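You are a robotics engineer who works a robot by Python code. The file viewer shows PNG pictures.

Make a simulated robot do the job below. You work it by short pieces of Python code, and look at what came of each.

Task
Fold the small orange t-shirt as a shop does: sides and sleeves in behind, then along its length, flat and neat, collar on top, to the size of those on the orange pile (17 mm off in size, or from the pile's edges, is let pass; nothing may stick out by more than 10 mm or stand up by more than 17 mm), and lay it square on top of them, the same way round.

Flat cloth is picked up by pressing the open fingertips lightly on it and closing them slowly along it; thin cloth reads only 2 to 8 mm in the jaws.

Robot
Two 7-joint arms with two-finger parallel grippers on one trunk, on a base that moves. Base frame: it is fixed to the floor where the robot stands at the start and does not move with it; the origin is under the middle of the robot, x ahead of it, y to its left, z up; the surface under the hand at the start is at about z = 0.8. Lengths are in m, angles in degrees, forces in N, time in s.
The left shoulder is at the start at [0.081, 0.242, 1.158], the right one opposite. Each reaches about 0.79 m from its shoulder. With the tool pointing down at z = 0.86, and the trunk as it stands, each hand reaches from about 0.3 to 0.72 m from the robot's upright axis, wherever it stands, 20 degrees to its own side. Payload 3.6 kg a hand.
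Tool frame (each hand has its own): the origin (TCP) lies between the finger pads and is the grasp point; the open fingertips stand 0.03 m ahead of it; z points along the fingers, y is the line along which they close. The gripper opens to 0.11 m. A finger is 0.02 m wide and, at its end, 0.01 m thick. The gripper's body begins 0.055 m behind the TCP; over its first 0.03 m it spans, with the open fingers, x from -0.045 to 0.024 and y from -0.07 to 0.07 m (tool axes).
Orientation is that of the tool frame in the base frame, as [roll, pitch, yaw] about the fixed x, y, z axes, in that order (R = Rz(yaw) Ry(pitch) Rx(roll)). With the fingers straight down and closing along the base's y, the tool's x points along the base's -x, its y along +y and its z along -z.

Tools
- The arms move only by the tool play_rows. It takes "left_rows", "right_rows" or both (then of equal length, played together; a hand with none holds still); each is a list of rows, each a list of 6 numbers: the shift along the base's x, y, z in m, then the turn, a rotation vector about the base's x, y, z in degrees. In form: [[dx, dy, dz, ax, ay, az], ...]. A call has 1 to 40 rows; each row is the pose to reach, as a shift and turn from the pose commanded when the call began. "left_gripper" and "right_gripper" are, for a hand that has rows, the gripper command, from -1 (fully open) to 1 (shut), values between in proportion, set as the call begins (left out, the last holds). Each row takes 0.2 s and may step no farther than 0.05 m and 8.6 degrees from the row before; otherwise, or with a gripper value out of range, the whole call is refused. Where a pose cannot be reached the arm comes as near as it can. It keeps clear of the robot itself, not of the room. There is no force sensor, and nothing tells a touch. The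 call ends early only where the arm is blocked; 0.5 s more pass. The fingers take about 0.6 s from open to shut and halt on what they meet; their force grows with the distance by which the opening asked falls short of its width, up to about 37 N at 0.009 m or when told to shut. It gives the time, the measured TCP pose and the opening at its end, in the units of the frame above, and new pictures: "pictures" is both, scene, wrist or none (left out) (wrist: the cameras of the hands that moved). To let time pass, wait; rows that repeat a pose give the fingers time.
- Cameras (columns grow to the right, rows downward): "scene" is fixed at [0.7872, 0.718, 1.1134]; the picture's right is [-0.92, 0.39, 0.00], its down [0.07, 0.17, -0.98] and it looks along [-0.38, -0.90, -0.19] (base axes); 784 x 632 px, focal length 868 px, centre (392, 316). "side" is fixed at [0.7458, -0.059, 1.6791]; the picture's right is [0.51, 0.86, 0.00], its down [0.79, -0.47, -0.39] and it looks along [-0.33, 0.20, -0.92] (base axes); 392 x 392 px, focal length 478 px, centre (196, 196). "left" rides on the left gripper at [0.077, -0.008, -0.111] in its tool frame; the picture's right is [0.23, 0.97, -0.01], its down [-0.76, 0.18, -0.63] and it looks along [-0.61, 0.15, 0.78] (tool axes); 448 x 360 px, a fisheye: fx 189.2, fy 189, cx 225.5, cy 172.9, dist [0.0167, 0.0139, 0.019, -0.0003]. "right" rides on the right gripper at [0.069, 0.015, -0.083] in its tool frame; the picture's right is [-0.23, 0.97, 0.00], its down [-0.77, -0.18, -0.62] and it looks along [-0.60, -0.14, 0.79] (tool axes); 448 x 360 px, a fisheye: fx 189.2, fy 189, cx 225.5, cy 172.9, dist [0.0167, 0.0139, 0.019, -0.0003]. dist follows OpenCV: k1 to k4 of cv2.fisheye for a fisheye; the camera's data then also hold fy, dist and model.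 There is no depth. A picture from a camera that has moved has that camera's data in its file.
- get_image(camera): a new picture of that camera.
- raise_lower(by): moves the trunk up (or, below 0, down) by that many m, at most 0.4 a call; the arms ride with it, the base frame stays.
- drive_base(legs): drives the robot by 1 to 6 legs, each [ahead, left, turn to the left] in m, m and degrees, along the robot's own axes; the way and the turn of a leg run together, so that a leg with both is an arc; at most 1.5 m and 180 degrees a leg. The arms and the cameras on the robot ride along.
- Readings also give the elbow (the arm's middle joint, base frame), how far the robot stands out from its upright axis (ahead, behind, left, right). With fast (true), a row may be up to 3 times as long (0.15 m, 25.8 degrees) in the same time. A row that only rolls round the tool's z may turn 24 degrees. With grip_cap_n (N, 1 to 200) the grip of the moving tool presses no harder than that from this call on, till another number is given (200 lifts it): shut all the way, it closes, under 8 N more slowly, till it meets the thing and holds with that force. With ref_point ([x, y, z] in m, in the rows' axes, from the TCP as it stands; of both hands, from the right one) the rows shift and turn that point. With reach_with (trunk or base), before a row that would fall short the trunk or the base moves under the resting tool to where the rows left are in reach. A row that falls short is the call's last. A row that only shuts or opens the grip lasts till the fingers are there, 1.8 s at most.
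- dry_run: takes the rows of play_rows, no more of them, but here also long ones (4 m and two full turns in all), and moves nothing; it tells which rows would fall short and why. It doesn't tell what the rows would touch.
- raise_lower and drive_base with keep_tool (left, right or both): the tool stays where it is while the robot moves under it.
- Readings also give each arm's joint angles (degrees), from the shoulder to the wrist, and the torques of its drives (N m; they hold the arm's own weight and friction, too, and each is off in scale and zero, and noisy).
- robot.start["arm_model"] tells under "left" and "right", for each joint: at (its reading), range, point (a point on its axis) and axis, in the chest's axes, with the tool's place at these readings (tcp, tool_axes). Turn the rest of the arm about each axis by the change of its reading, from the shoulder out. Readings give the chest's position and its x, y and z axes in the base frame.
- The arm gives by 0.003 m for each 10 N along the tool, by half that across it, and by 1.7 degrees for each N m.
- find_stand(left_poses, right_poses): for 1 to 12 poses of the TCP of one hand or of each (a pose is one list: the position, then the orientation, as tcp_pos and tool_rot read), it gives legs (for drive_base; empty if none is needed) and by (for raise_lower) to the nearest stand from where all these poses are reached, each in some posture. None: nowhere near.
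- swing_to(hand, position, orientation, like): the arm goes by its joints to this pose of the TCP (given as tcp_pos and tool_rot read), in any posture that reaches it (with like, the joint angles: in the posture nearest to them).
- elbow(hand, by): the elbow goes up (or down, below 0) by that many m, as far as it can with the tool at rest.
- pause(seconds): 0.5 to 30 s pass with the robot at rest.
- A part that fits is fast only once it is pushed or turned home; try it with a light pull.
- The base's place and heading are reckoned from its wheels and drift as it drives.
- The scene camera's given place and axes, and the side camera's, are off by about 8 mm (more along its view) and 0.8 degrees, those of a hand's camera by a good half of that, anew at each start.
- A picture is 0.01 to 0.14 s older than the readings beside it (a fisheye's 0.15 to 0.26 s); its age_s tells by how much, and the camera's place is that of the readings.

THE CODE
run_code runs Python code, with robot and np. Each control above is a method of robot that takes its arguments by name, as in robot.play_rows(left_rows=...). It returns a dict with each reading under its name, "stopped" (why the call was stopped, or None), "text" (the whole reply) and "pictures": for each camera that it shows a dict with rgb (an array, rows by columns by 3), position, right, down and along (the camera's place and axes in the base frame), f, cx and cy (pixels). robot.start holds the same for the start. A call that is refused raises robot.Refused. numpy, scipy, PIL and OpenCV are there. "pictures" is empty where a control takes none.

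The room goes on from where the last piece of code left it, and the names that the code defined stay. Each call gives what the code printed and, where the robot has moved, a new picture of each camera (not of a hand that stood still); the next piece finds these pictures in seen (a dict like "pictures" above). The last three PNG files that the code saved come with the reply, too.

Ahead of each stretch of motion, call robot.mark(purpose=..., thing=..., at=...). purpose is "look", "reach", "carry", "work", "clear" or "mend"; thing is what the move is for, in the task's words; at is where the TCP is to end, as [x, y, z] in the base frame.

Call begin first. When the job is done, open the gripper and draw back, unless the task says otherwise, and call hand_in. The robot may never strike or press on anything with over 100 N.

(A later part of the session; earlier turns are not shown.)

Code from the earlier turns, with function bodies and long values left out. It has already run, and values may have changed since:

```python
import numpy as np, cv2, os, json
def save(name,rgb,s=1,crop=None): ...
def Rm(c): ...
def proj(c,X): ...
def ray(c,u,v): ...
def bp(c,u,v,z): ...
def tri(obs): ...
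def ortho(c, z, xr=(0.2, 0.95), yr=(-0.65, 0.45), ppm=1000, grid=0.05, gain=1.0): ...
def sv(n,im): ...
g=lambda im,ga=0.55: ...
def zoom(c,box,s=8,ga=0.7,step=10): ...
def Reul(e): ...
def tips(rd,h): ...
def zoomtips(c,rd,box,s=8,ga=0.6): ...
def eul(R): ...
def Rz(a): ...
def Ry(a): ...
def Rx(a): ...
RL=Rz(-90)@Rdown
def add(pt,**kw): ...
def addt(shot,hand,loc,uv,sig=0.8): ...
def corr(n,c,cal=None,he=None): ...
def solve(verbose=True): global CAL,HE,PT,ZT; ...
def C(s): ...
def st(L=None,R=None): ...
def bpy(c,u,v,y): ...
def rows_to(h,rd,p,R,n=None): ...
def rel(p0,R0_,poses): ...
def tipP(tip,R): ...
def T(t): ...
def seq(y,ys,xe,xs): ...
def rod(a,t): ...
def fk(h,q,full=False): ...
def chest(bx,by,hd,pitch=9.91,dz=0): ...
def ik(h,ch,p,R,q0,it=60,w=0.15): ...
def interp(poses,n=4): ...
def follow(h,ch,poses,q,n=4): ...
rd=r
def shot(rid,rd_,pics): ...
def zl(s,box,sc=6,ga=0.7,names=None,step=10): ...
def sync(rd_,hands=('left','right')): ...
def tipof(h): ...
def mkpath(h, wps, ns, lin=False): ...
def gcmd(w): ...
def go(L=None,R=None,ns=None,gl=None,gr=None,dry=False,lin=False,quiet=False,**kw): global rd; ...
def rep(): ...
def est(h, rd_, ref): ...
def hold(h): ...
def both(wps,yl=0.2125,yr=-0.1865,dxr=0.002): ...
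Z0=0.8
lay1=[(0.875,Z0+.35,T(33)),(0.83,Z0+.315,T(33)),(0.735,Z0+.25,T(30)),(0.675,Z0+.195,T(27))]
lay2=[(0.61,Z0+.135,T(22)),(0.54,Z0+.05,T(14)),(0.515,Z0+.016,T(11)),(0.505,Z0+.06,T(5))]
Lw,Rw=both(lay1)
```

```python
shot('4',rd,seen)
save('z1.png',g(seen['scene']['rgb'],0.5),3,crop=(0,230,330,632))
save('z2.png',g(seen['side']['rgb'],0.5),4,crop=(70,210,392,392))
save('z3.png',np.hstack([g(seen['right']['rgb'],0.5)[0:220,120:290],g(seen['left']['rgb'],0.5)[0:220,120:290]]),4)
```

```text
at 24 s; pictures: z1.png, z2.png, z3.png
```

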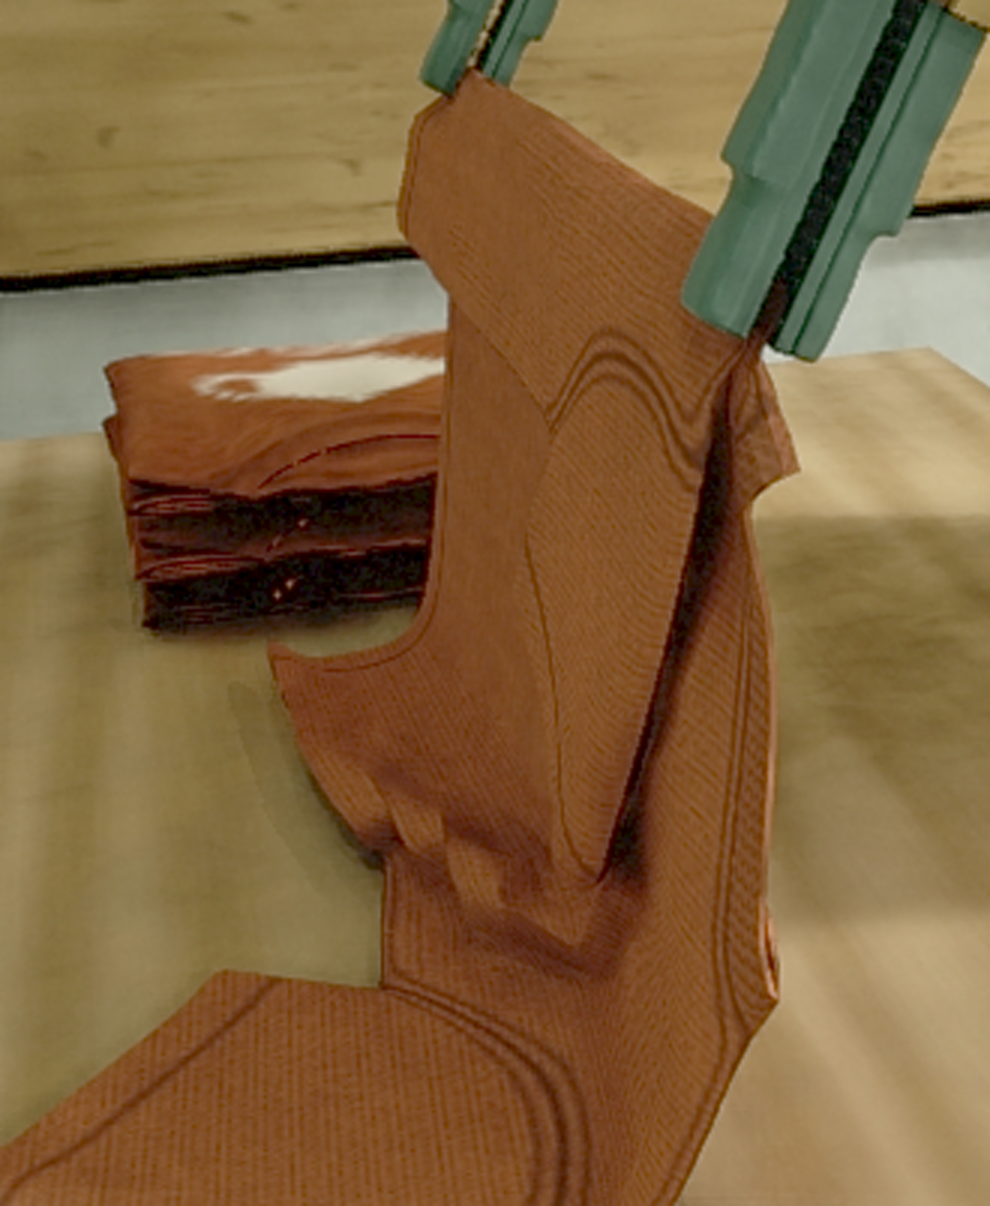

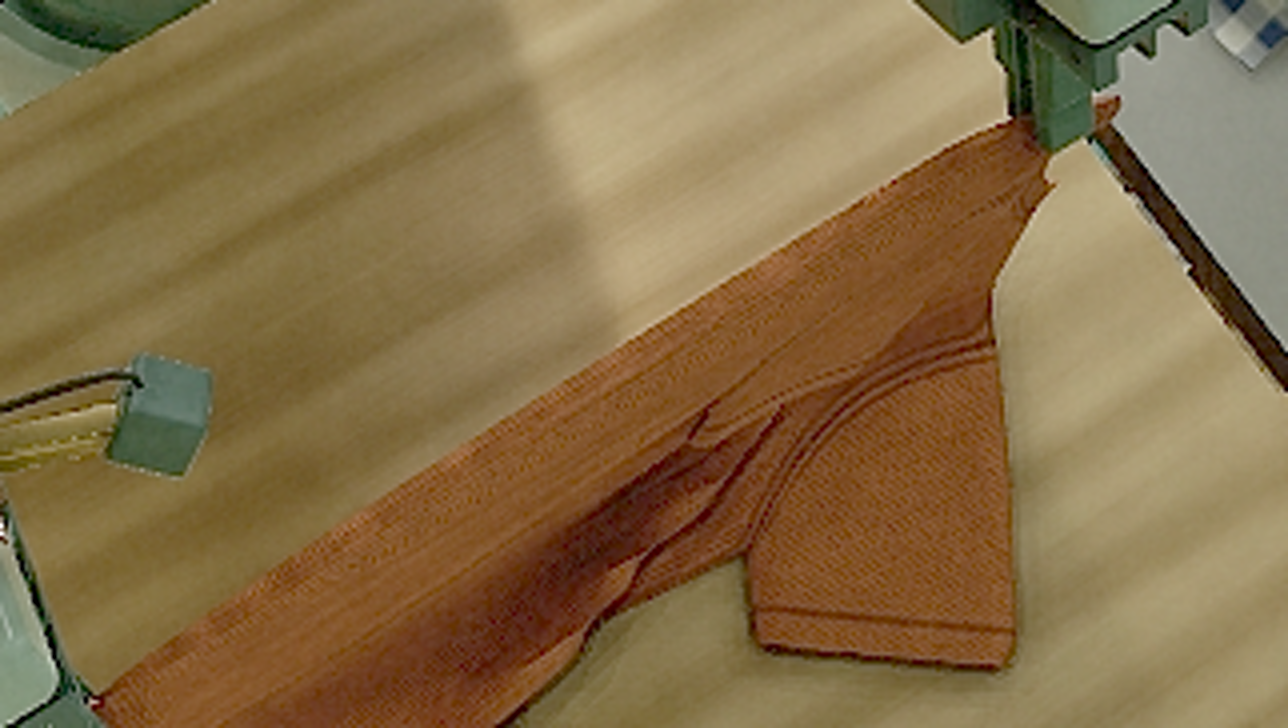

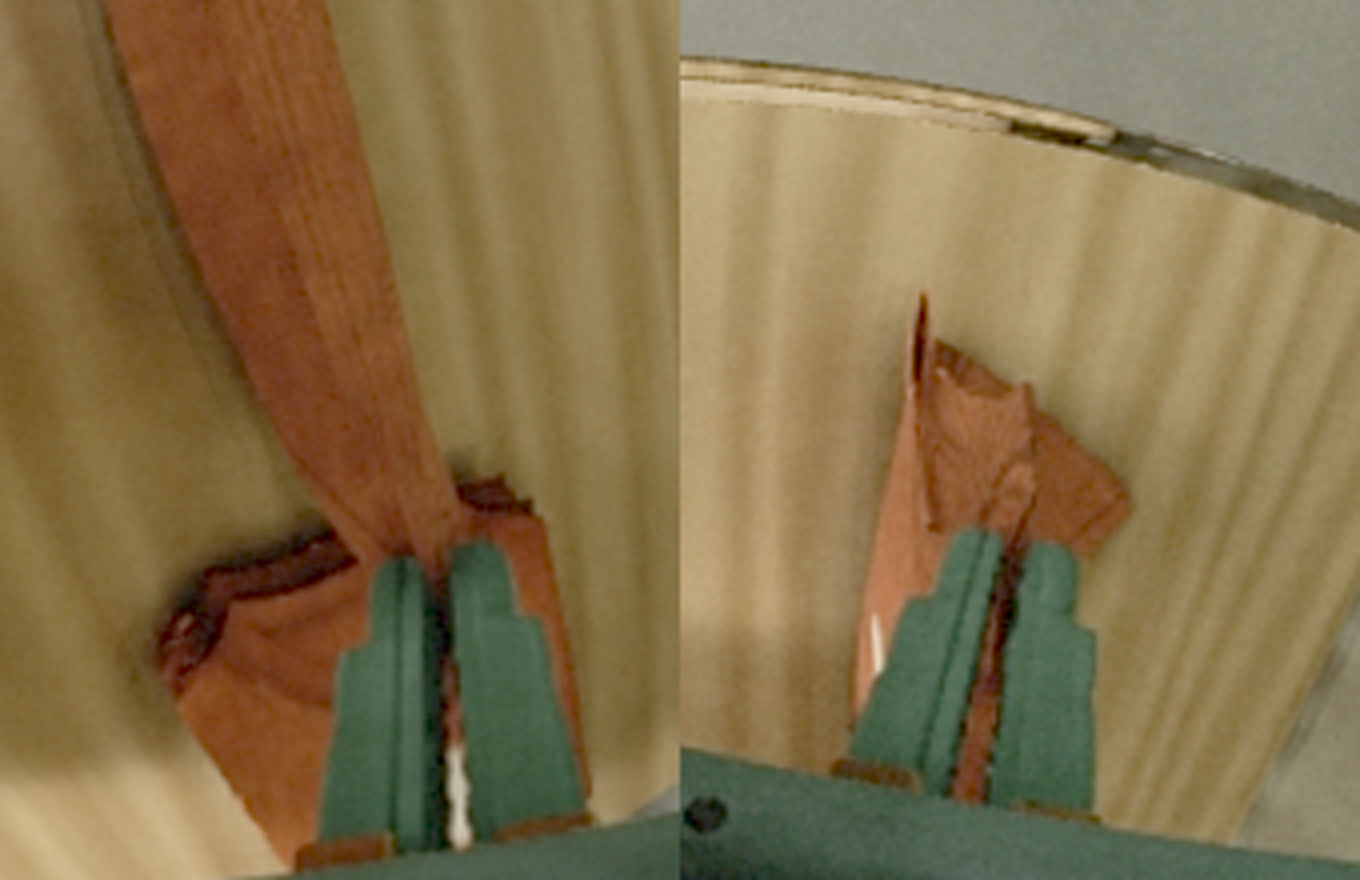

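```python
Lw,Rw=both([(0.605,Z0+.135,T(22)),(0.538,Z0+.055,T(14)),(0.512,Z0+.018,T(10))])
go(Lw,Rw,[5,7,4])
```

```text
t 29.1 chest [0.2261, 0.0162, 1.1608] []
left tip [0.5098 0.212  0.8245] dev mm [-2.1 -0.5  1.1] rot [ 0.   0.2 -0. ] w 0.0043 q [  60.   54.  -76.  140.   89. -115.   29.] tq [6.13, 1.86, 7.19, 3.18, -0.29, -0.38, 0.09] el [0.41 0.49 1.03]
right tip [ 0.5131 -0.1866  0.8184] dev mm [-0.9 -0.1  0.4] rot [0.  0.  0.1] w 0.0037 q [  92.   54. -112.  140. -153.   91.  -25.] tq [8.23, 0.63, 6.46, 1.11, -0.01, 0.1, -0.02] el [ 0.45 -0.46  1.12]
at 29 s; pictures: scene, right, left, side
```

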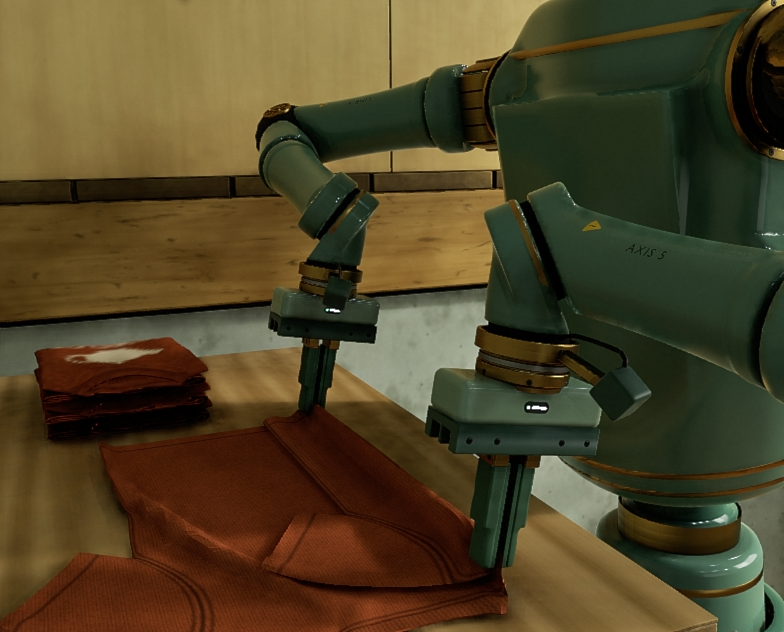

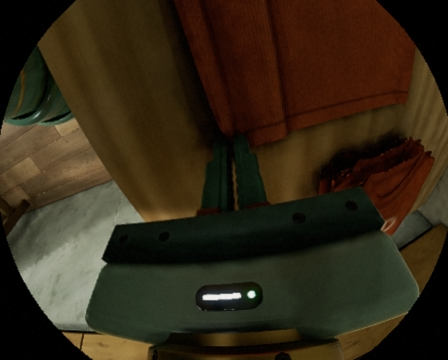

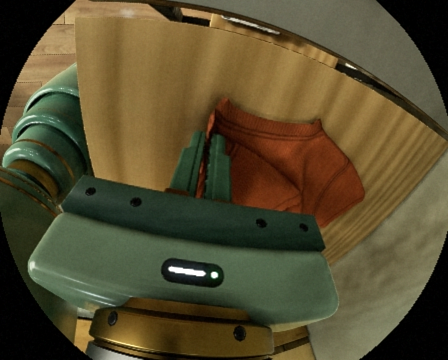

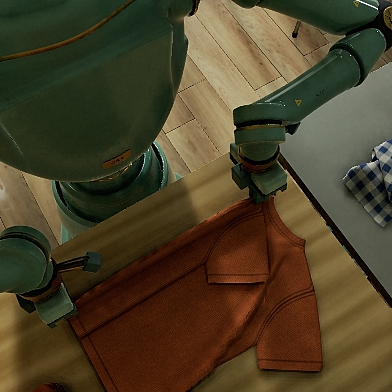

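```python
shot('5',rd,seen)
save('z1.png',g(seen['scene']['rgb'],0.5),2.6,crop=(0,380,560,632))
def osd(s,z=None,xr=(0.42,0.9),yr=(-0.25,0.32),ppm=2200,ga=0.6,grid=0.05): return g(ortho(C(s),ZT+.005 if z is None else z,xr=xr,yr=yr,ppm=ppm,grid=grid),ga)
sv('z2.png',osd('side5'))
sv('z3.png',osd('scene5'))
```

```text
at 29 s; pictures: z1.png, z2.png, z3.png
```

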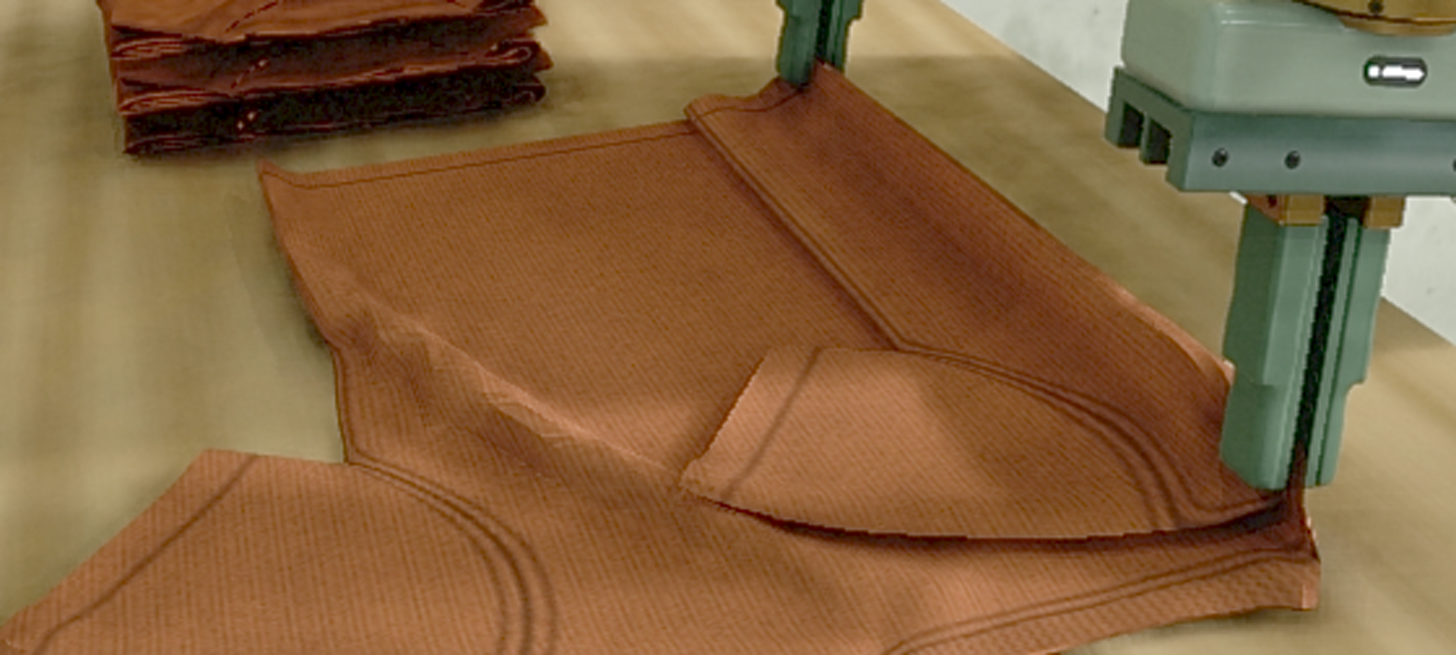

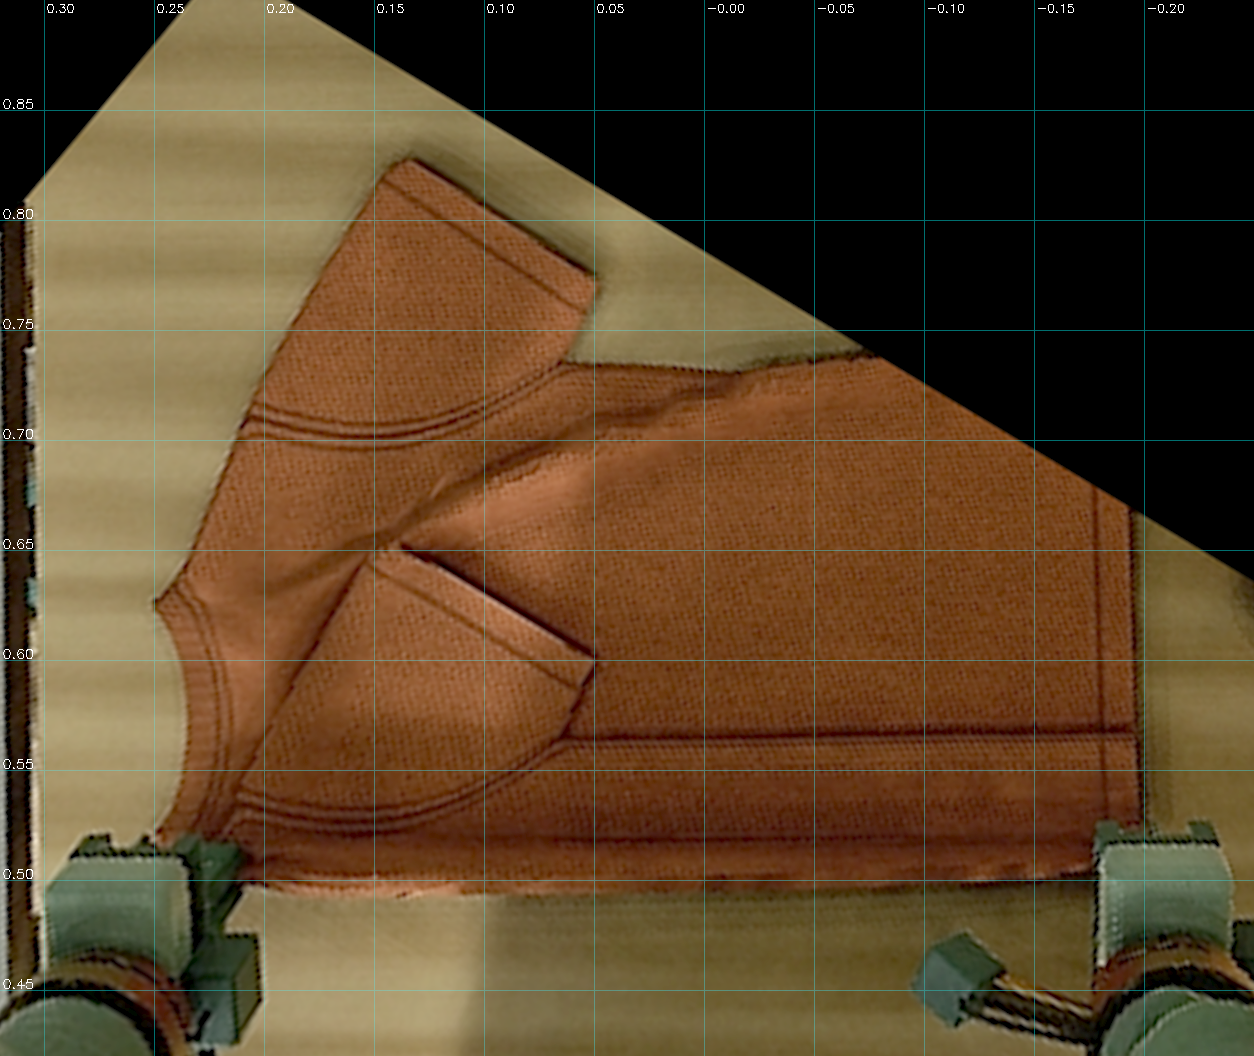

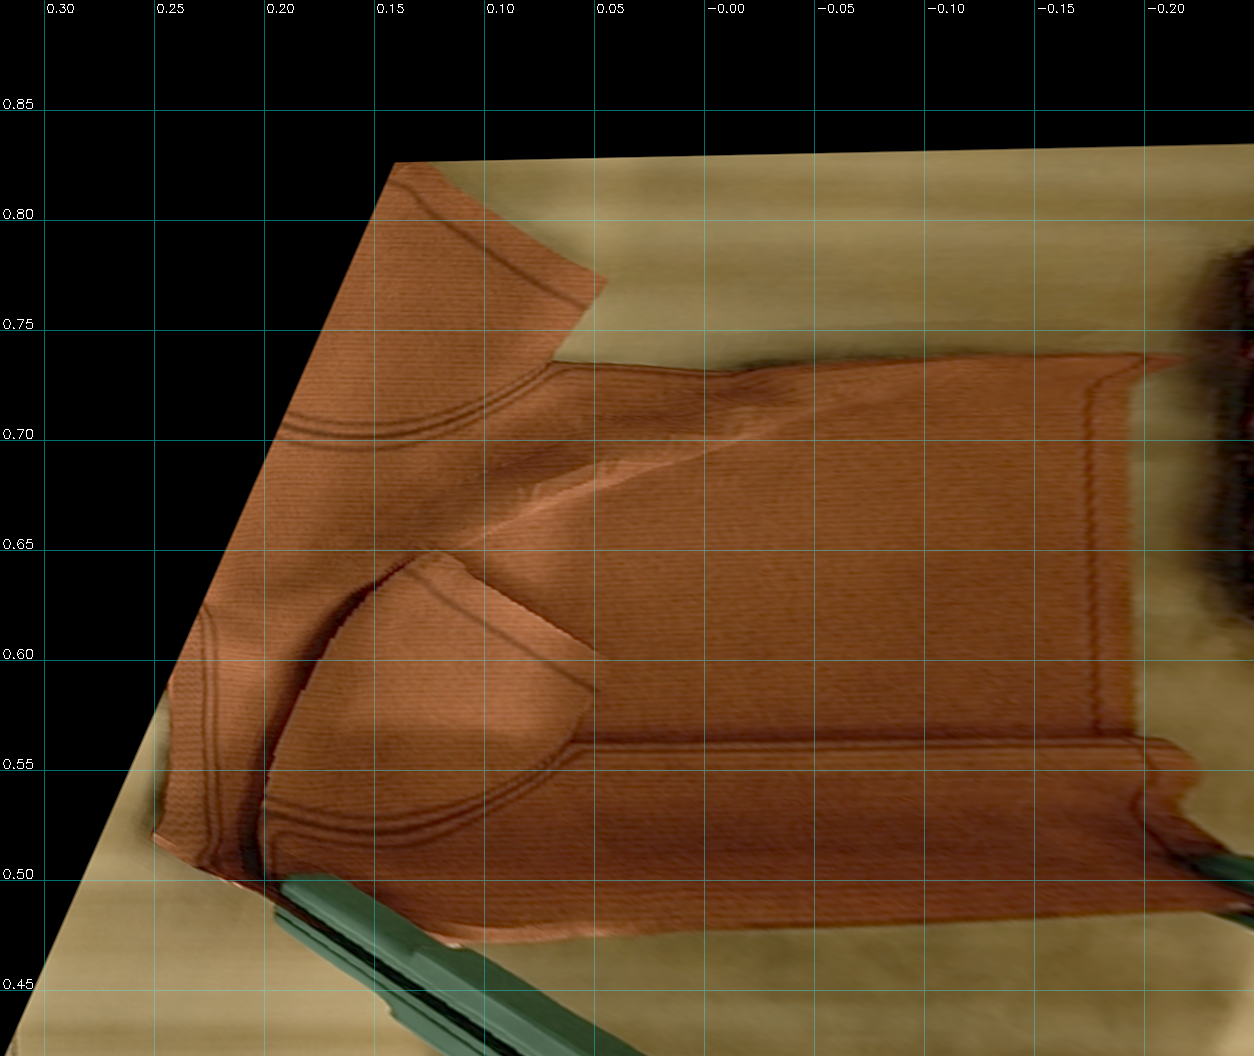

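```python
robot.mark(purpose='clear',thing='small orange t-shirt',at=[0.50,0.212,0.90])
Lw,Rw=both([(0.497,Z0+.018,T(6)),(0.494,Z0+.03,T(4)),(0.505,Z0+.07,T(2))])
go(Lw,Rw,[3,2,2],dry=True)
go(Lw,Rw,[3,2,2],gl=0.038,gr=0.038)
```

```text
every row is in reach
t 31.0 chest [0.226, 0.0162, 1.1606] []
left tip [0.5026 0.2128 0.8766] dev mm [-2.6  0.4  1.1] rot [-0.1 -0.3 -0.1] w 0.0383 q [  72.   54.  -75.  140.  112. -120.   33.] tq [6.97, 0.88, 7.8, 1.06, -0.13, -0.3, 0.15] el [0.43 0.49 1.07]
right tip [ 0.5061 -0.1869  0.8704] dev mm [-1.1 -0.5  0.4] rot [ 0.1 -0.2  0.1] w 0.0377 q [ 100.   56. -107.  140. -133.   95.  -33.] tq [8.3, -0.29, 6.4, -0.44, -0.08, 0.03, -0.05] el [ 0.45 -0.47  1.15]
at 31 s; pictures: scene, right, left, side
```

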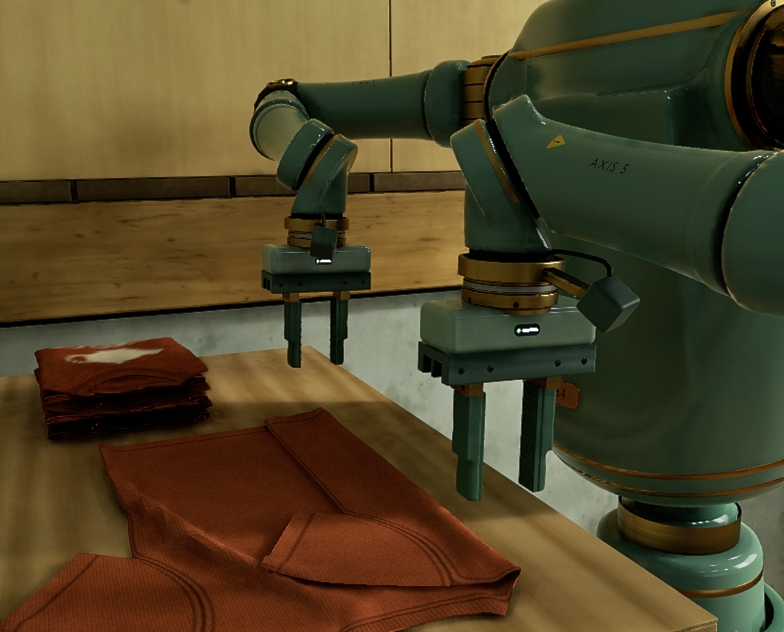

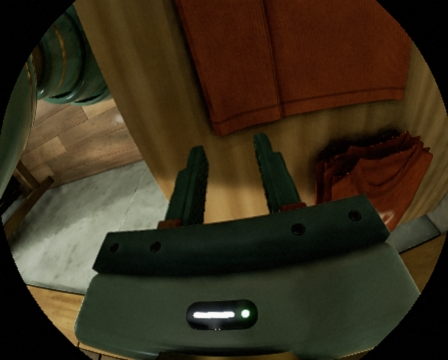

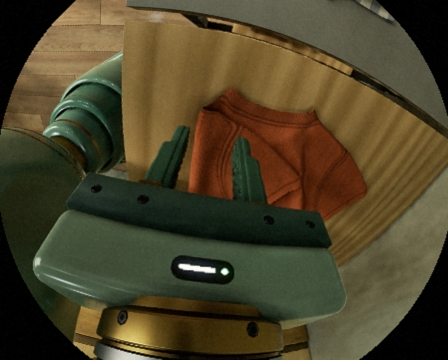

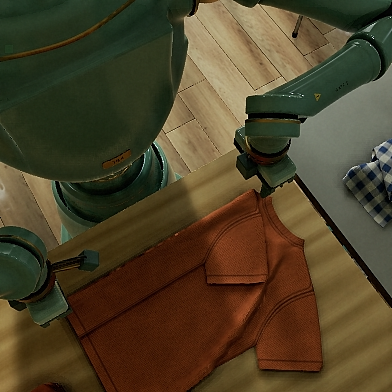

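```python
shot('6',rd,seen)
save('z1.png',g(seen['scene']['rgb'],0.5),2.6,crop=(0,380,560,632))
sv('z2.png',osd('side6'))
sv('z3.png',np.hstack([osd('left6',yr=(0.02,0.3),xr=(0.44,0.86),grid=0.02),osd('right6',yr=(-0.27,0.0),xr=(0.44,0.86),grid=0.02)]))
```

```text
at 31 s; pictures: z1.png, z2.png, z3.png
```

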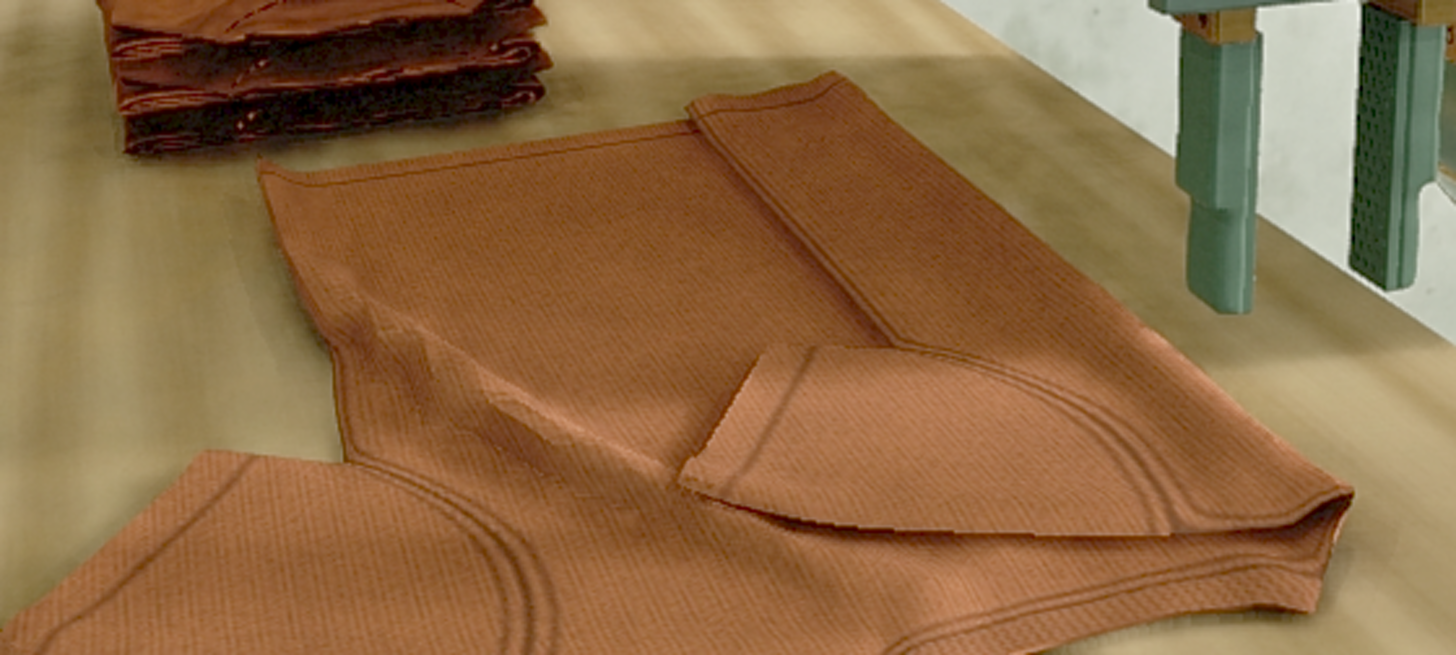

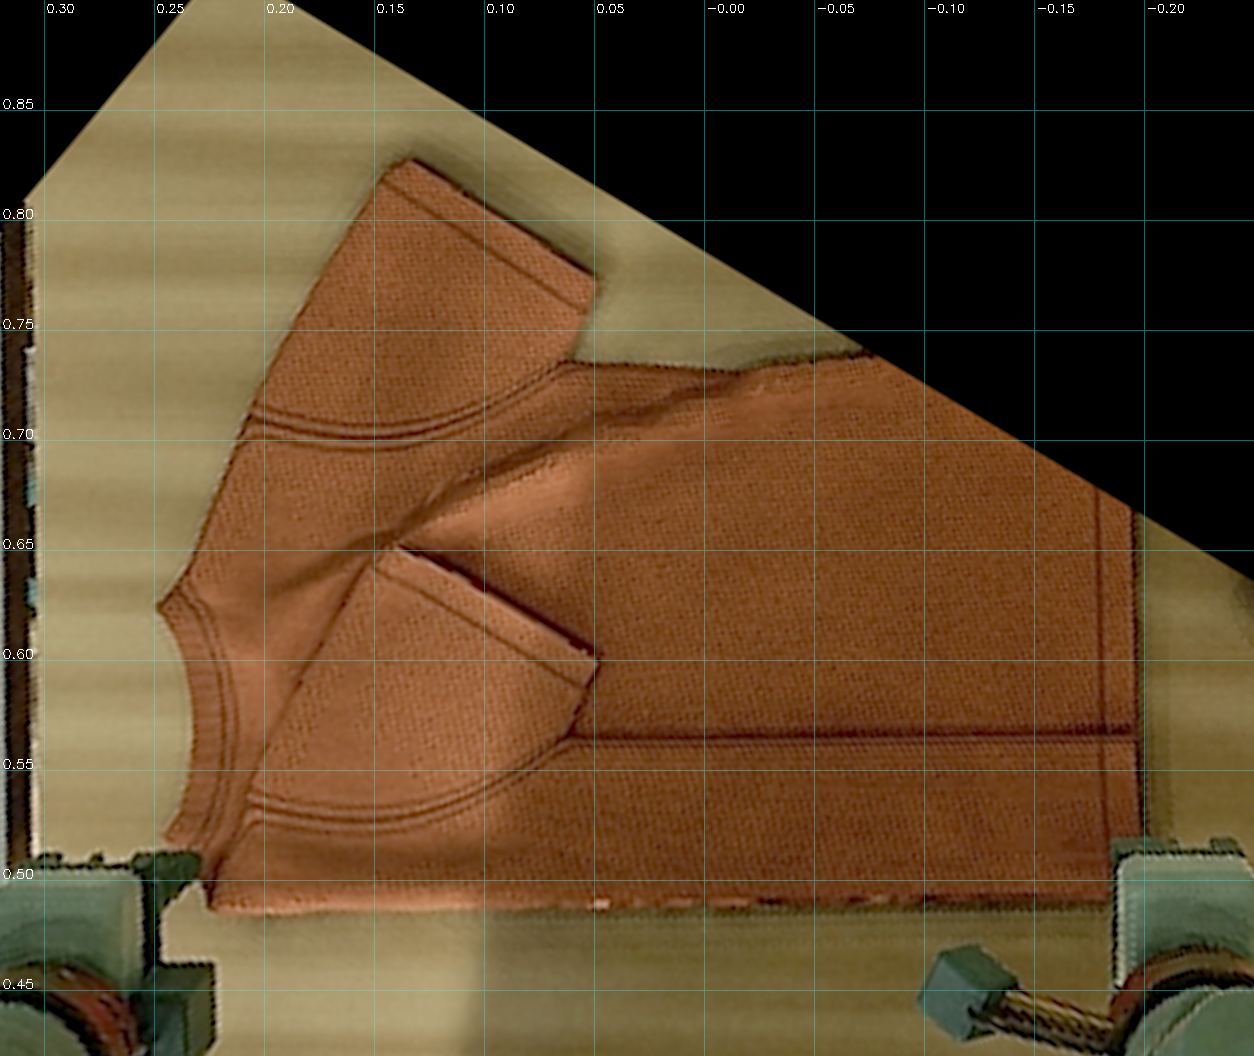

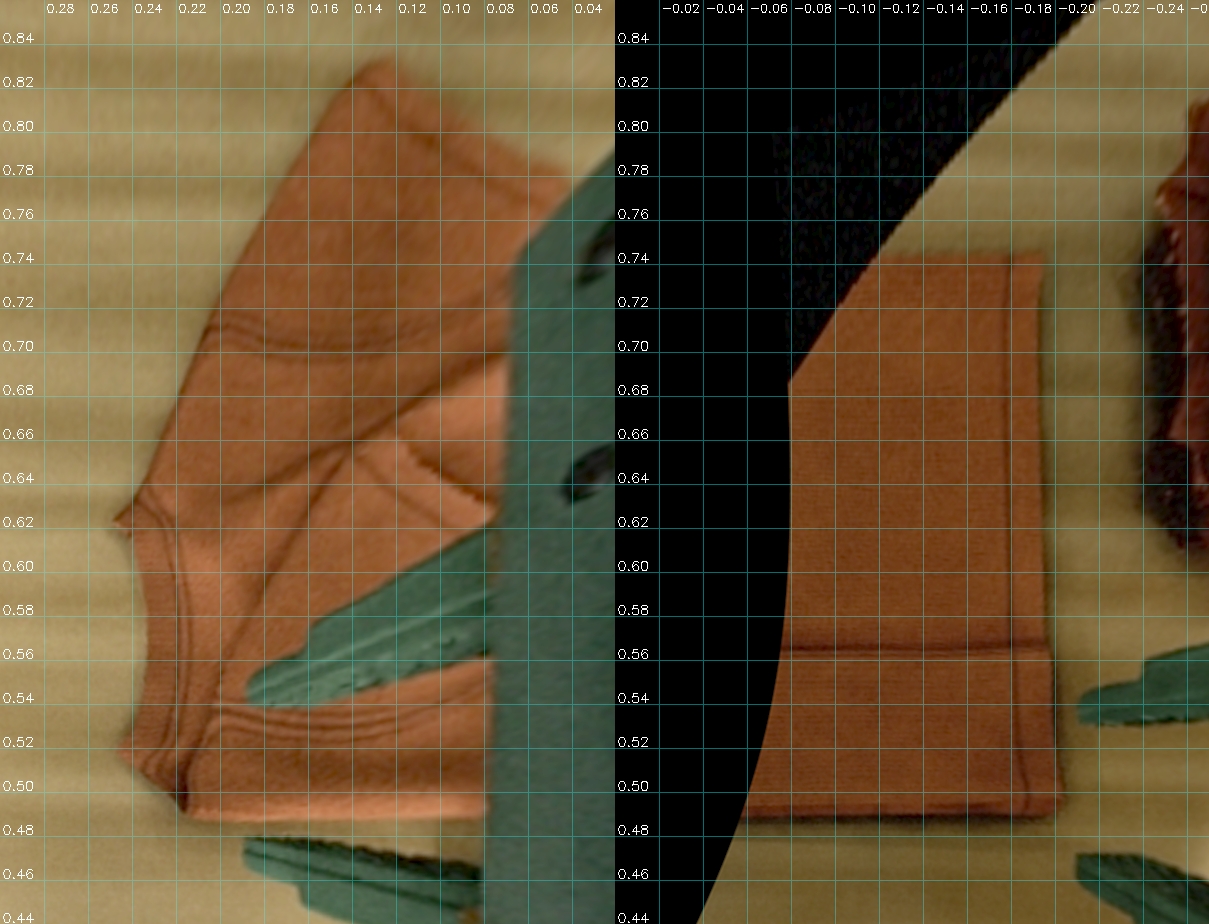

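```python
print(tri([(C('scene6'),520,569.6),(C('side6'),*proj(C('side6'),[0.487,0.225,ZT+.005]))]))
print(tri([(C('scene6'),100,443.5),(C('right6'),*proj(C('right6'),[0.745,-0.194,ZT+.005]))]))
Lw=[([0.66,0.17,0.885],T(2)),([0.80,0.135,0.85],RL),([0.812,0.131,0.818],RL),([0.812,0.131,0.8045],RL)]
Rw=[([0.63,-0.182,0.87],RL),([0.722,-0.179,0.845],RL),([0.732,-0.179,0.813],RL),([0.732,-0.179,0.7995],RL)]
go(Lw,Rw,[4,5,3,3],dry=True)
```

```text
(array([0.49014986, 0.22131194, 0.81834921]), [array([-0.2,  0.1]), array([-0. , -0.1])])
(array([ 0.73858898, -0.19168822,  0.81301272]), [array([0.4, 0.4]), array([0.4, 0.2])])
every row is in reach
at 31 s; pictures: scene, side
```

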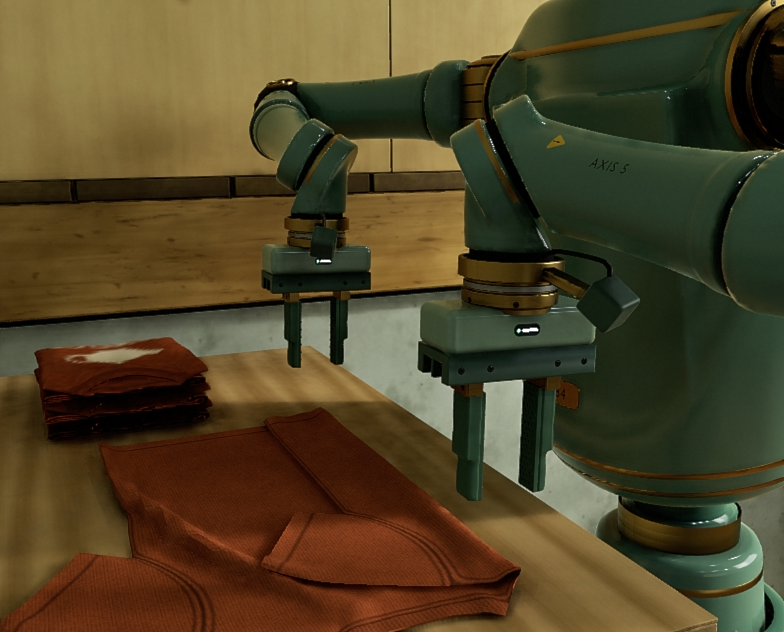

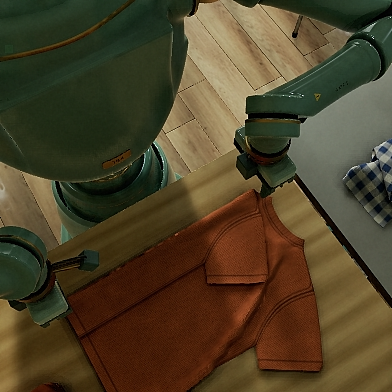

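```python
robot.mark(purpose='reach',thing='small orange t-shirt',at=[0.813,0.131,0.835])
Lw=[([0.66,0.17,0.885],T(2)),([0.80,0.135,0.85],RL),([0.8135,0.131,0.820],RL),([0.8135,0.131,0.8045],RL)]
Rw=[([0.63,-0.182,0.87],RL),([0.722,-0.179,0.845],RL),([0.730,-0.178,0.818],RL),([0.730,-0.178,0.7995],RL)]
go(Lw,Rw,[4,5,3,4],gl=0.036,gr=0.031)
```

```text
t 34.6 chest [0.2254, 0.0158, 1.1615] []
left tip [0.8114 0.1308 0.8076] dev mm [-2.  -0.3  3.1] rot [0.1 0.1 0.1] w 0.036 q [  81.   -0.  -64.   28.   91. -102.  -33.] tq [11.23, -1.46, 4.05, 1.81, -0.09, -0.33, 0.02] el [0.54 0.23 1.07]
right tip [ 0.7289 -0.1788  0.8015] dev mm [-1.1 -0.8  2. ] rot [-0.   0.   0.1] w 0.0308 q [  92.   31. -104.   78. -117.   85.  -67.] tq [13.61, 0.13, 6.88, -1.62, -0.08, -0.22, -0.14] el [ 0.52 -0.36  1.11]
at 35 s; pictures: scene, right, left, side
```

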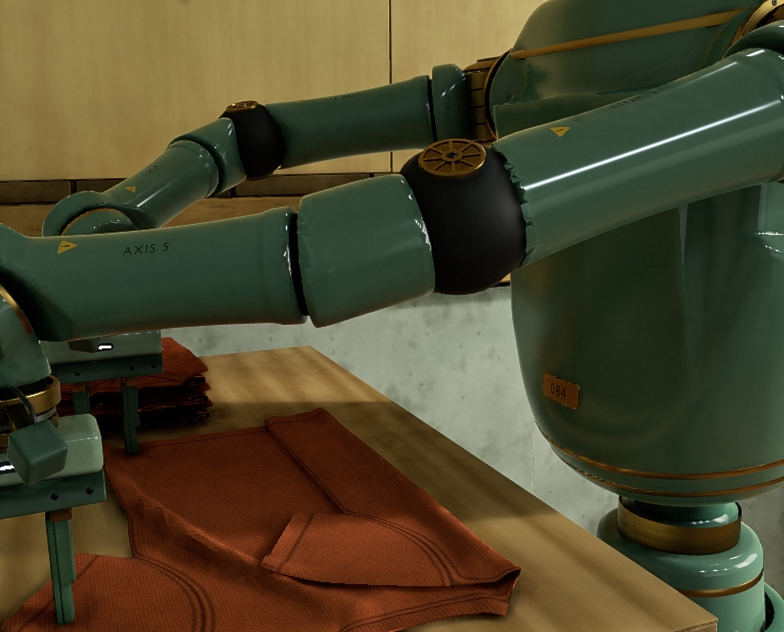

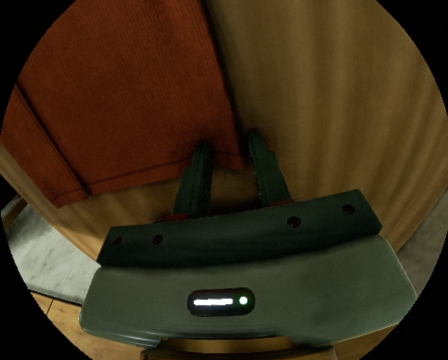

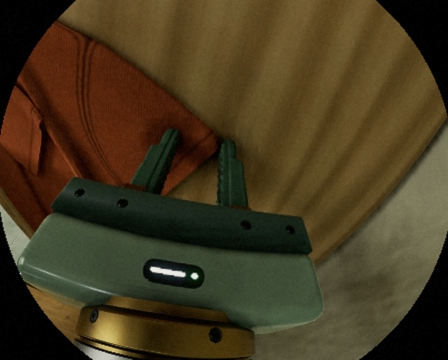

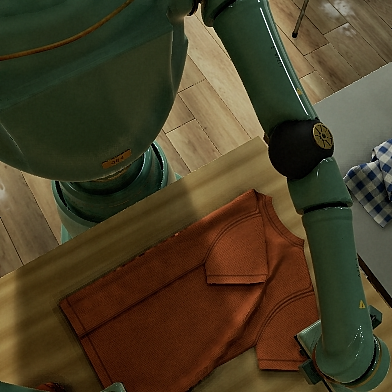

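```python
robot.mark(purpose='work',thing='small orange t-shirt',at=[0.813,0.131,0.835])
go(hold('left'),hold('right'),[5],gl=0,gr=0,grip_cap_n=7)
```

```text
t 38.0 chest [0.2252, 0.016, 1.1614] []
left tip [0.8114 0.1303 0.8077] dev mm [-2.  -0.7  3.2] rot [-0.   0.2 -0. ] w 0.0035 q [  81.   -1.  -64.   27.   91. -102.  -33.] tq [11.02, -1.01, 3.84, 2.42, -0.26, 0.0, 0.11] el [0.54 0.23 1.07]
right tip [ 0.729  -0.1788  0.8019] dev mm [-1.  -0.7  2.4] rot [-0.2  0.  -0.2] w 0.0028 q [  92.   31. -104.   78. -117.   85.  -66.] tq [14.16, 0.95, 6.93, -1.24, -0.03, -0.03, -0.11] el [ 0.52 -0.36  1.11]
at 38 s; pictures: scene, right, left, side
```

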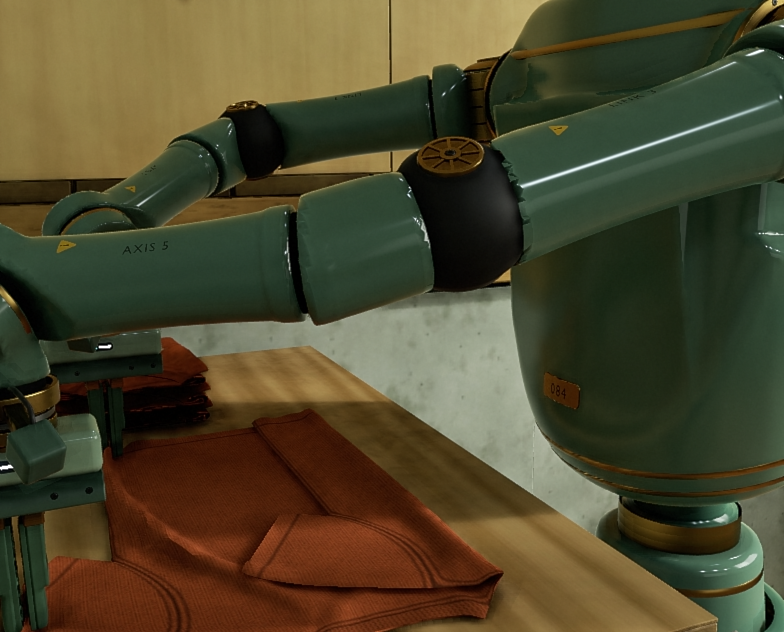

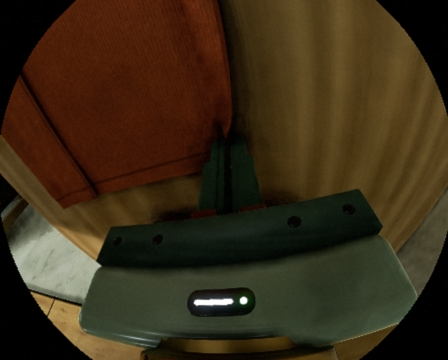

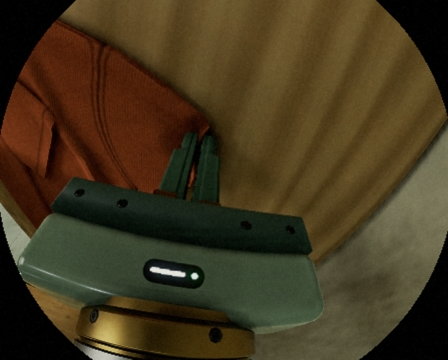

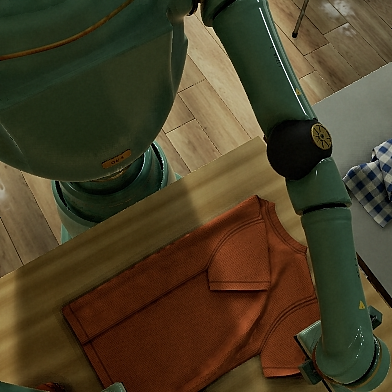

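```python
shot('7',rd,seen)
save('z1.png',np.hstack([g(seen['right']['rgb'],0.5)[60:220,150:300],g(seen['left']['rgb'],0.5)[60:220,130:280]]),5)
sv('z2.png',osd('side7'))
save('z3.png',g(seen['scene']['rgb'],0.5),2.6,crop=(0,380,560,632))
```

```text
at 38 s; pictures: z1.png, z2.png, z3.png
```

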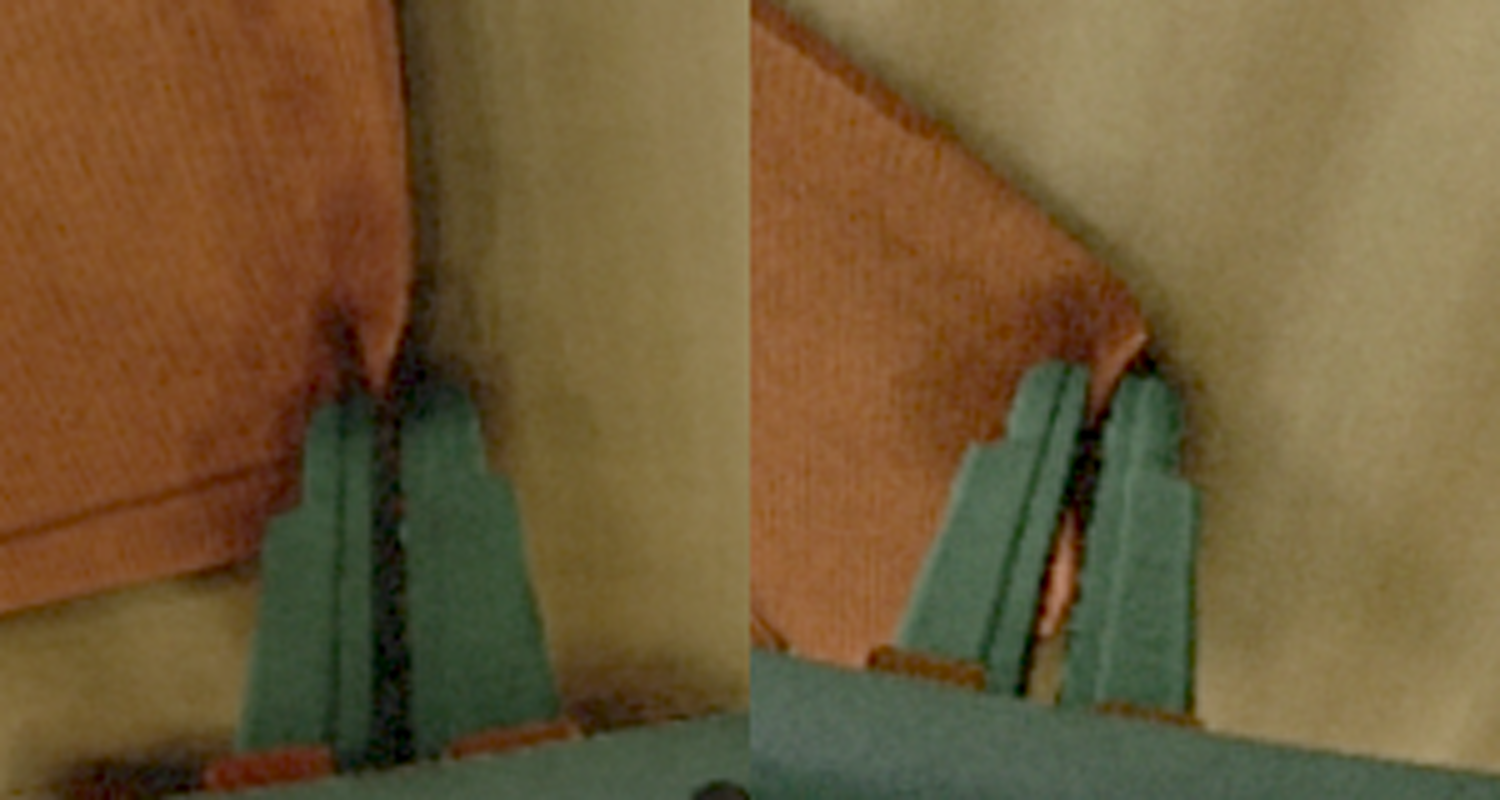

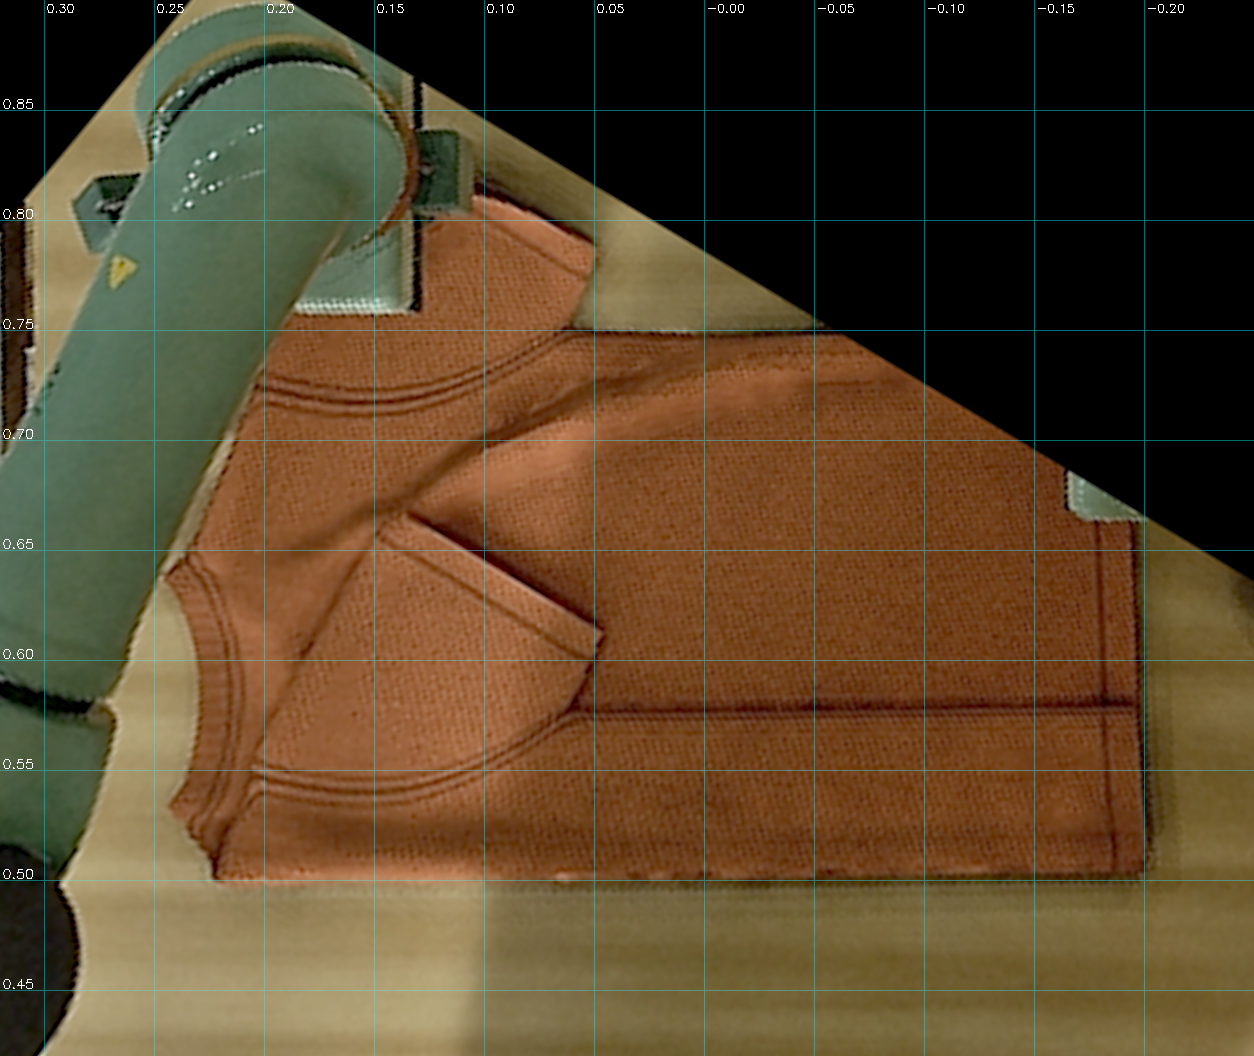

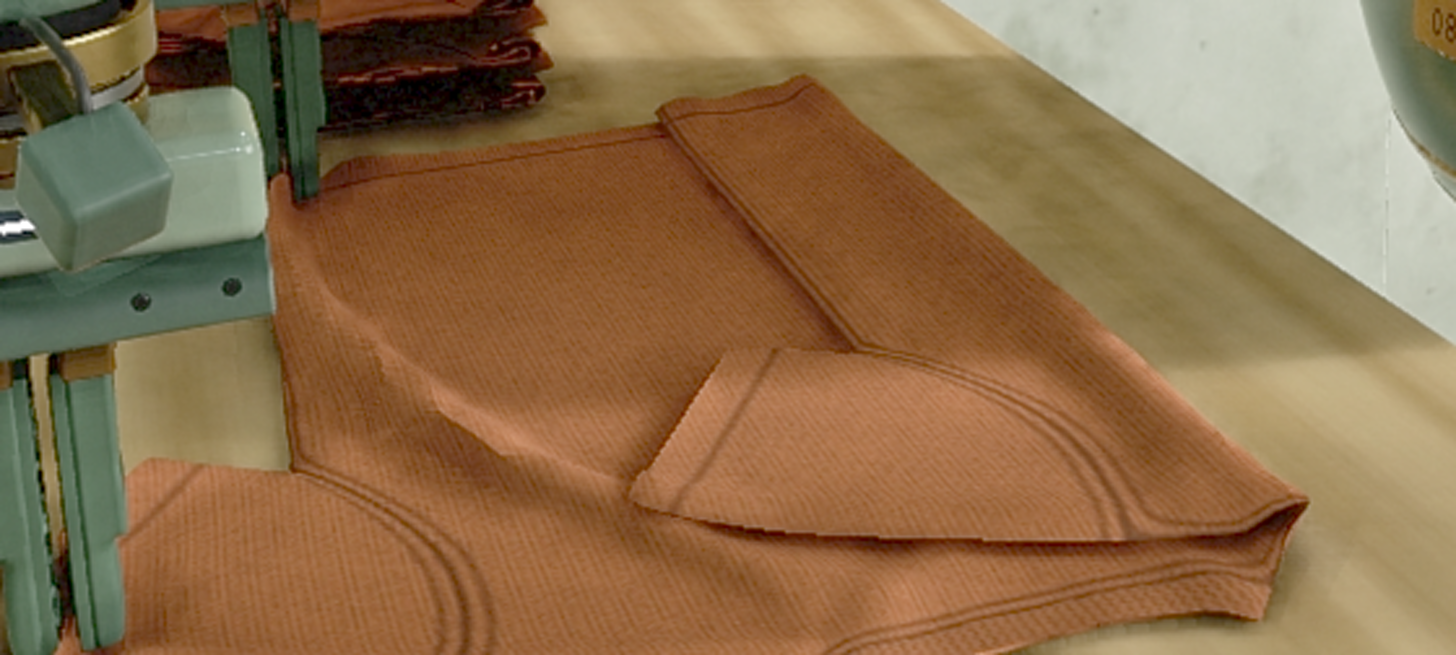

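```python
xc=0.677
def arc(xc,d,y,z0,hend,tilts):
    us=[0.95,0.6,0.25,0,-0.3,-0.65,-0.97]; hs=[0.10*d+.004,0.46*d+.004,0.78*d+.004,0.88*d+.004,0.78*d+.006,0.47*d+.012,hend]
    return [([xc+d*u,y,z0+h_],T(t)) for u,h_,t in zip(us,hs,tilts)]
Lw=arc(xc,0.8135-xc-.002,0.131,0.8073,0.022,[0,0,3,7,11,14,14])
Rw=arc(xc,0.730-xc-.002,-0.179,0.8015,0.017,[0,0,4,10,17,24,28])
go(Lw,Rw,[2,4,4,3,3,4,5],dry=True)
print(Lw[-1][0],Rw[-1][0])
```

```text
every row is in reach
[0.5465350000000001, 0.131, 0.8293] [0.6275300000000001, -0.179, 0.8185]
at 38 s; pictures: scene, side
```

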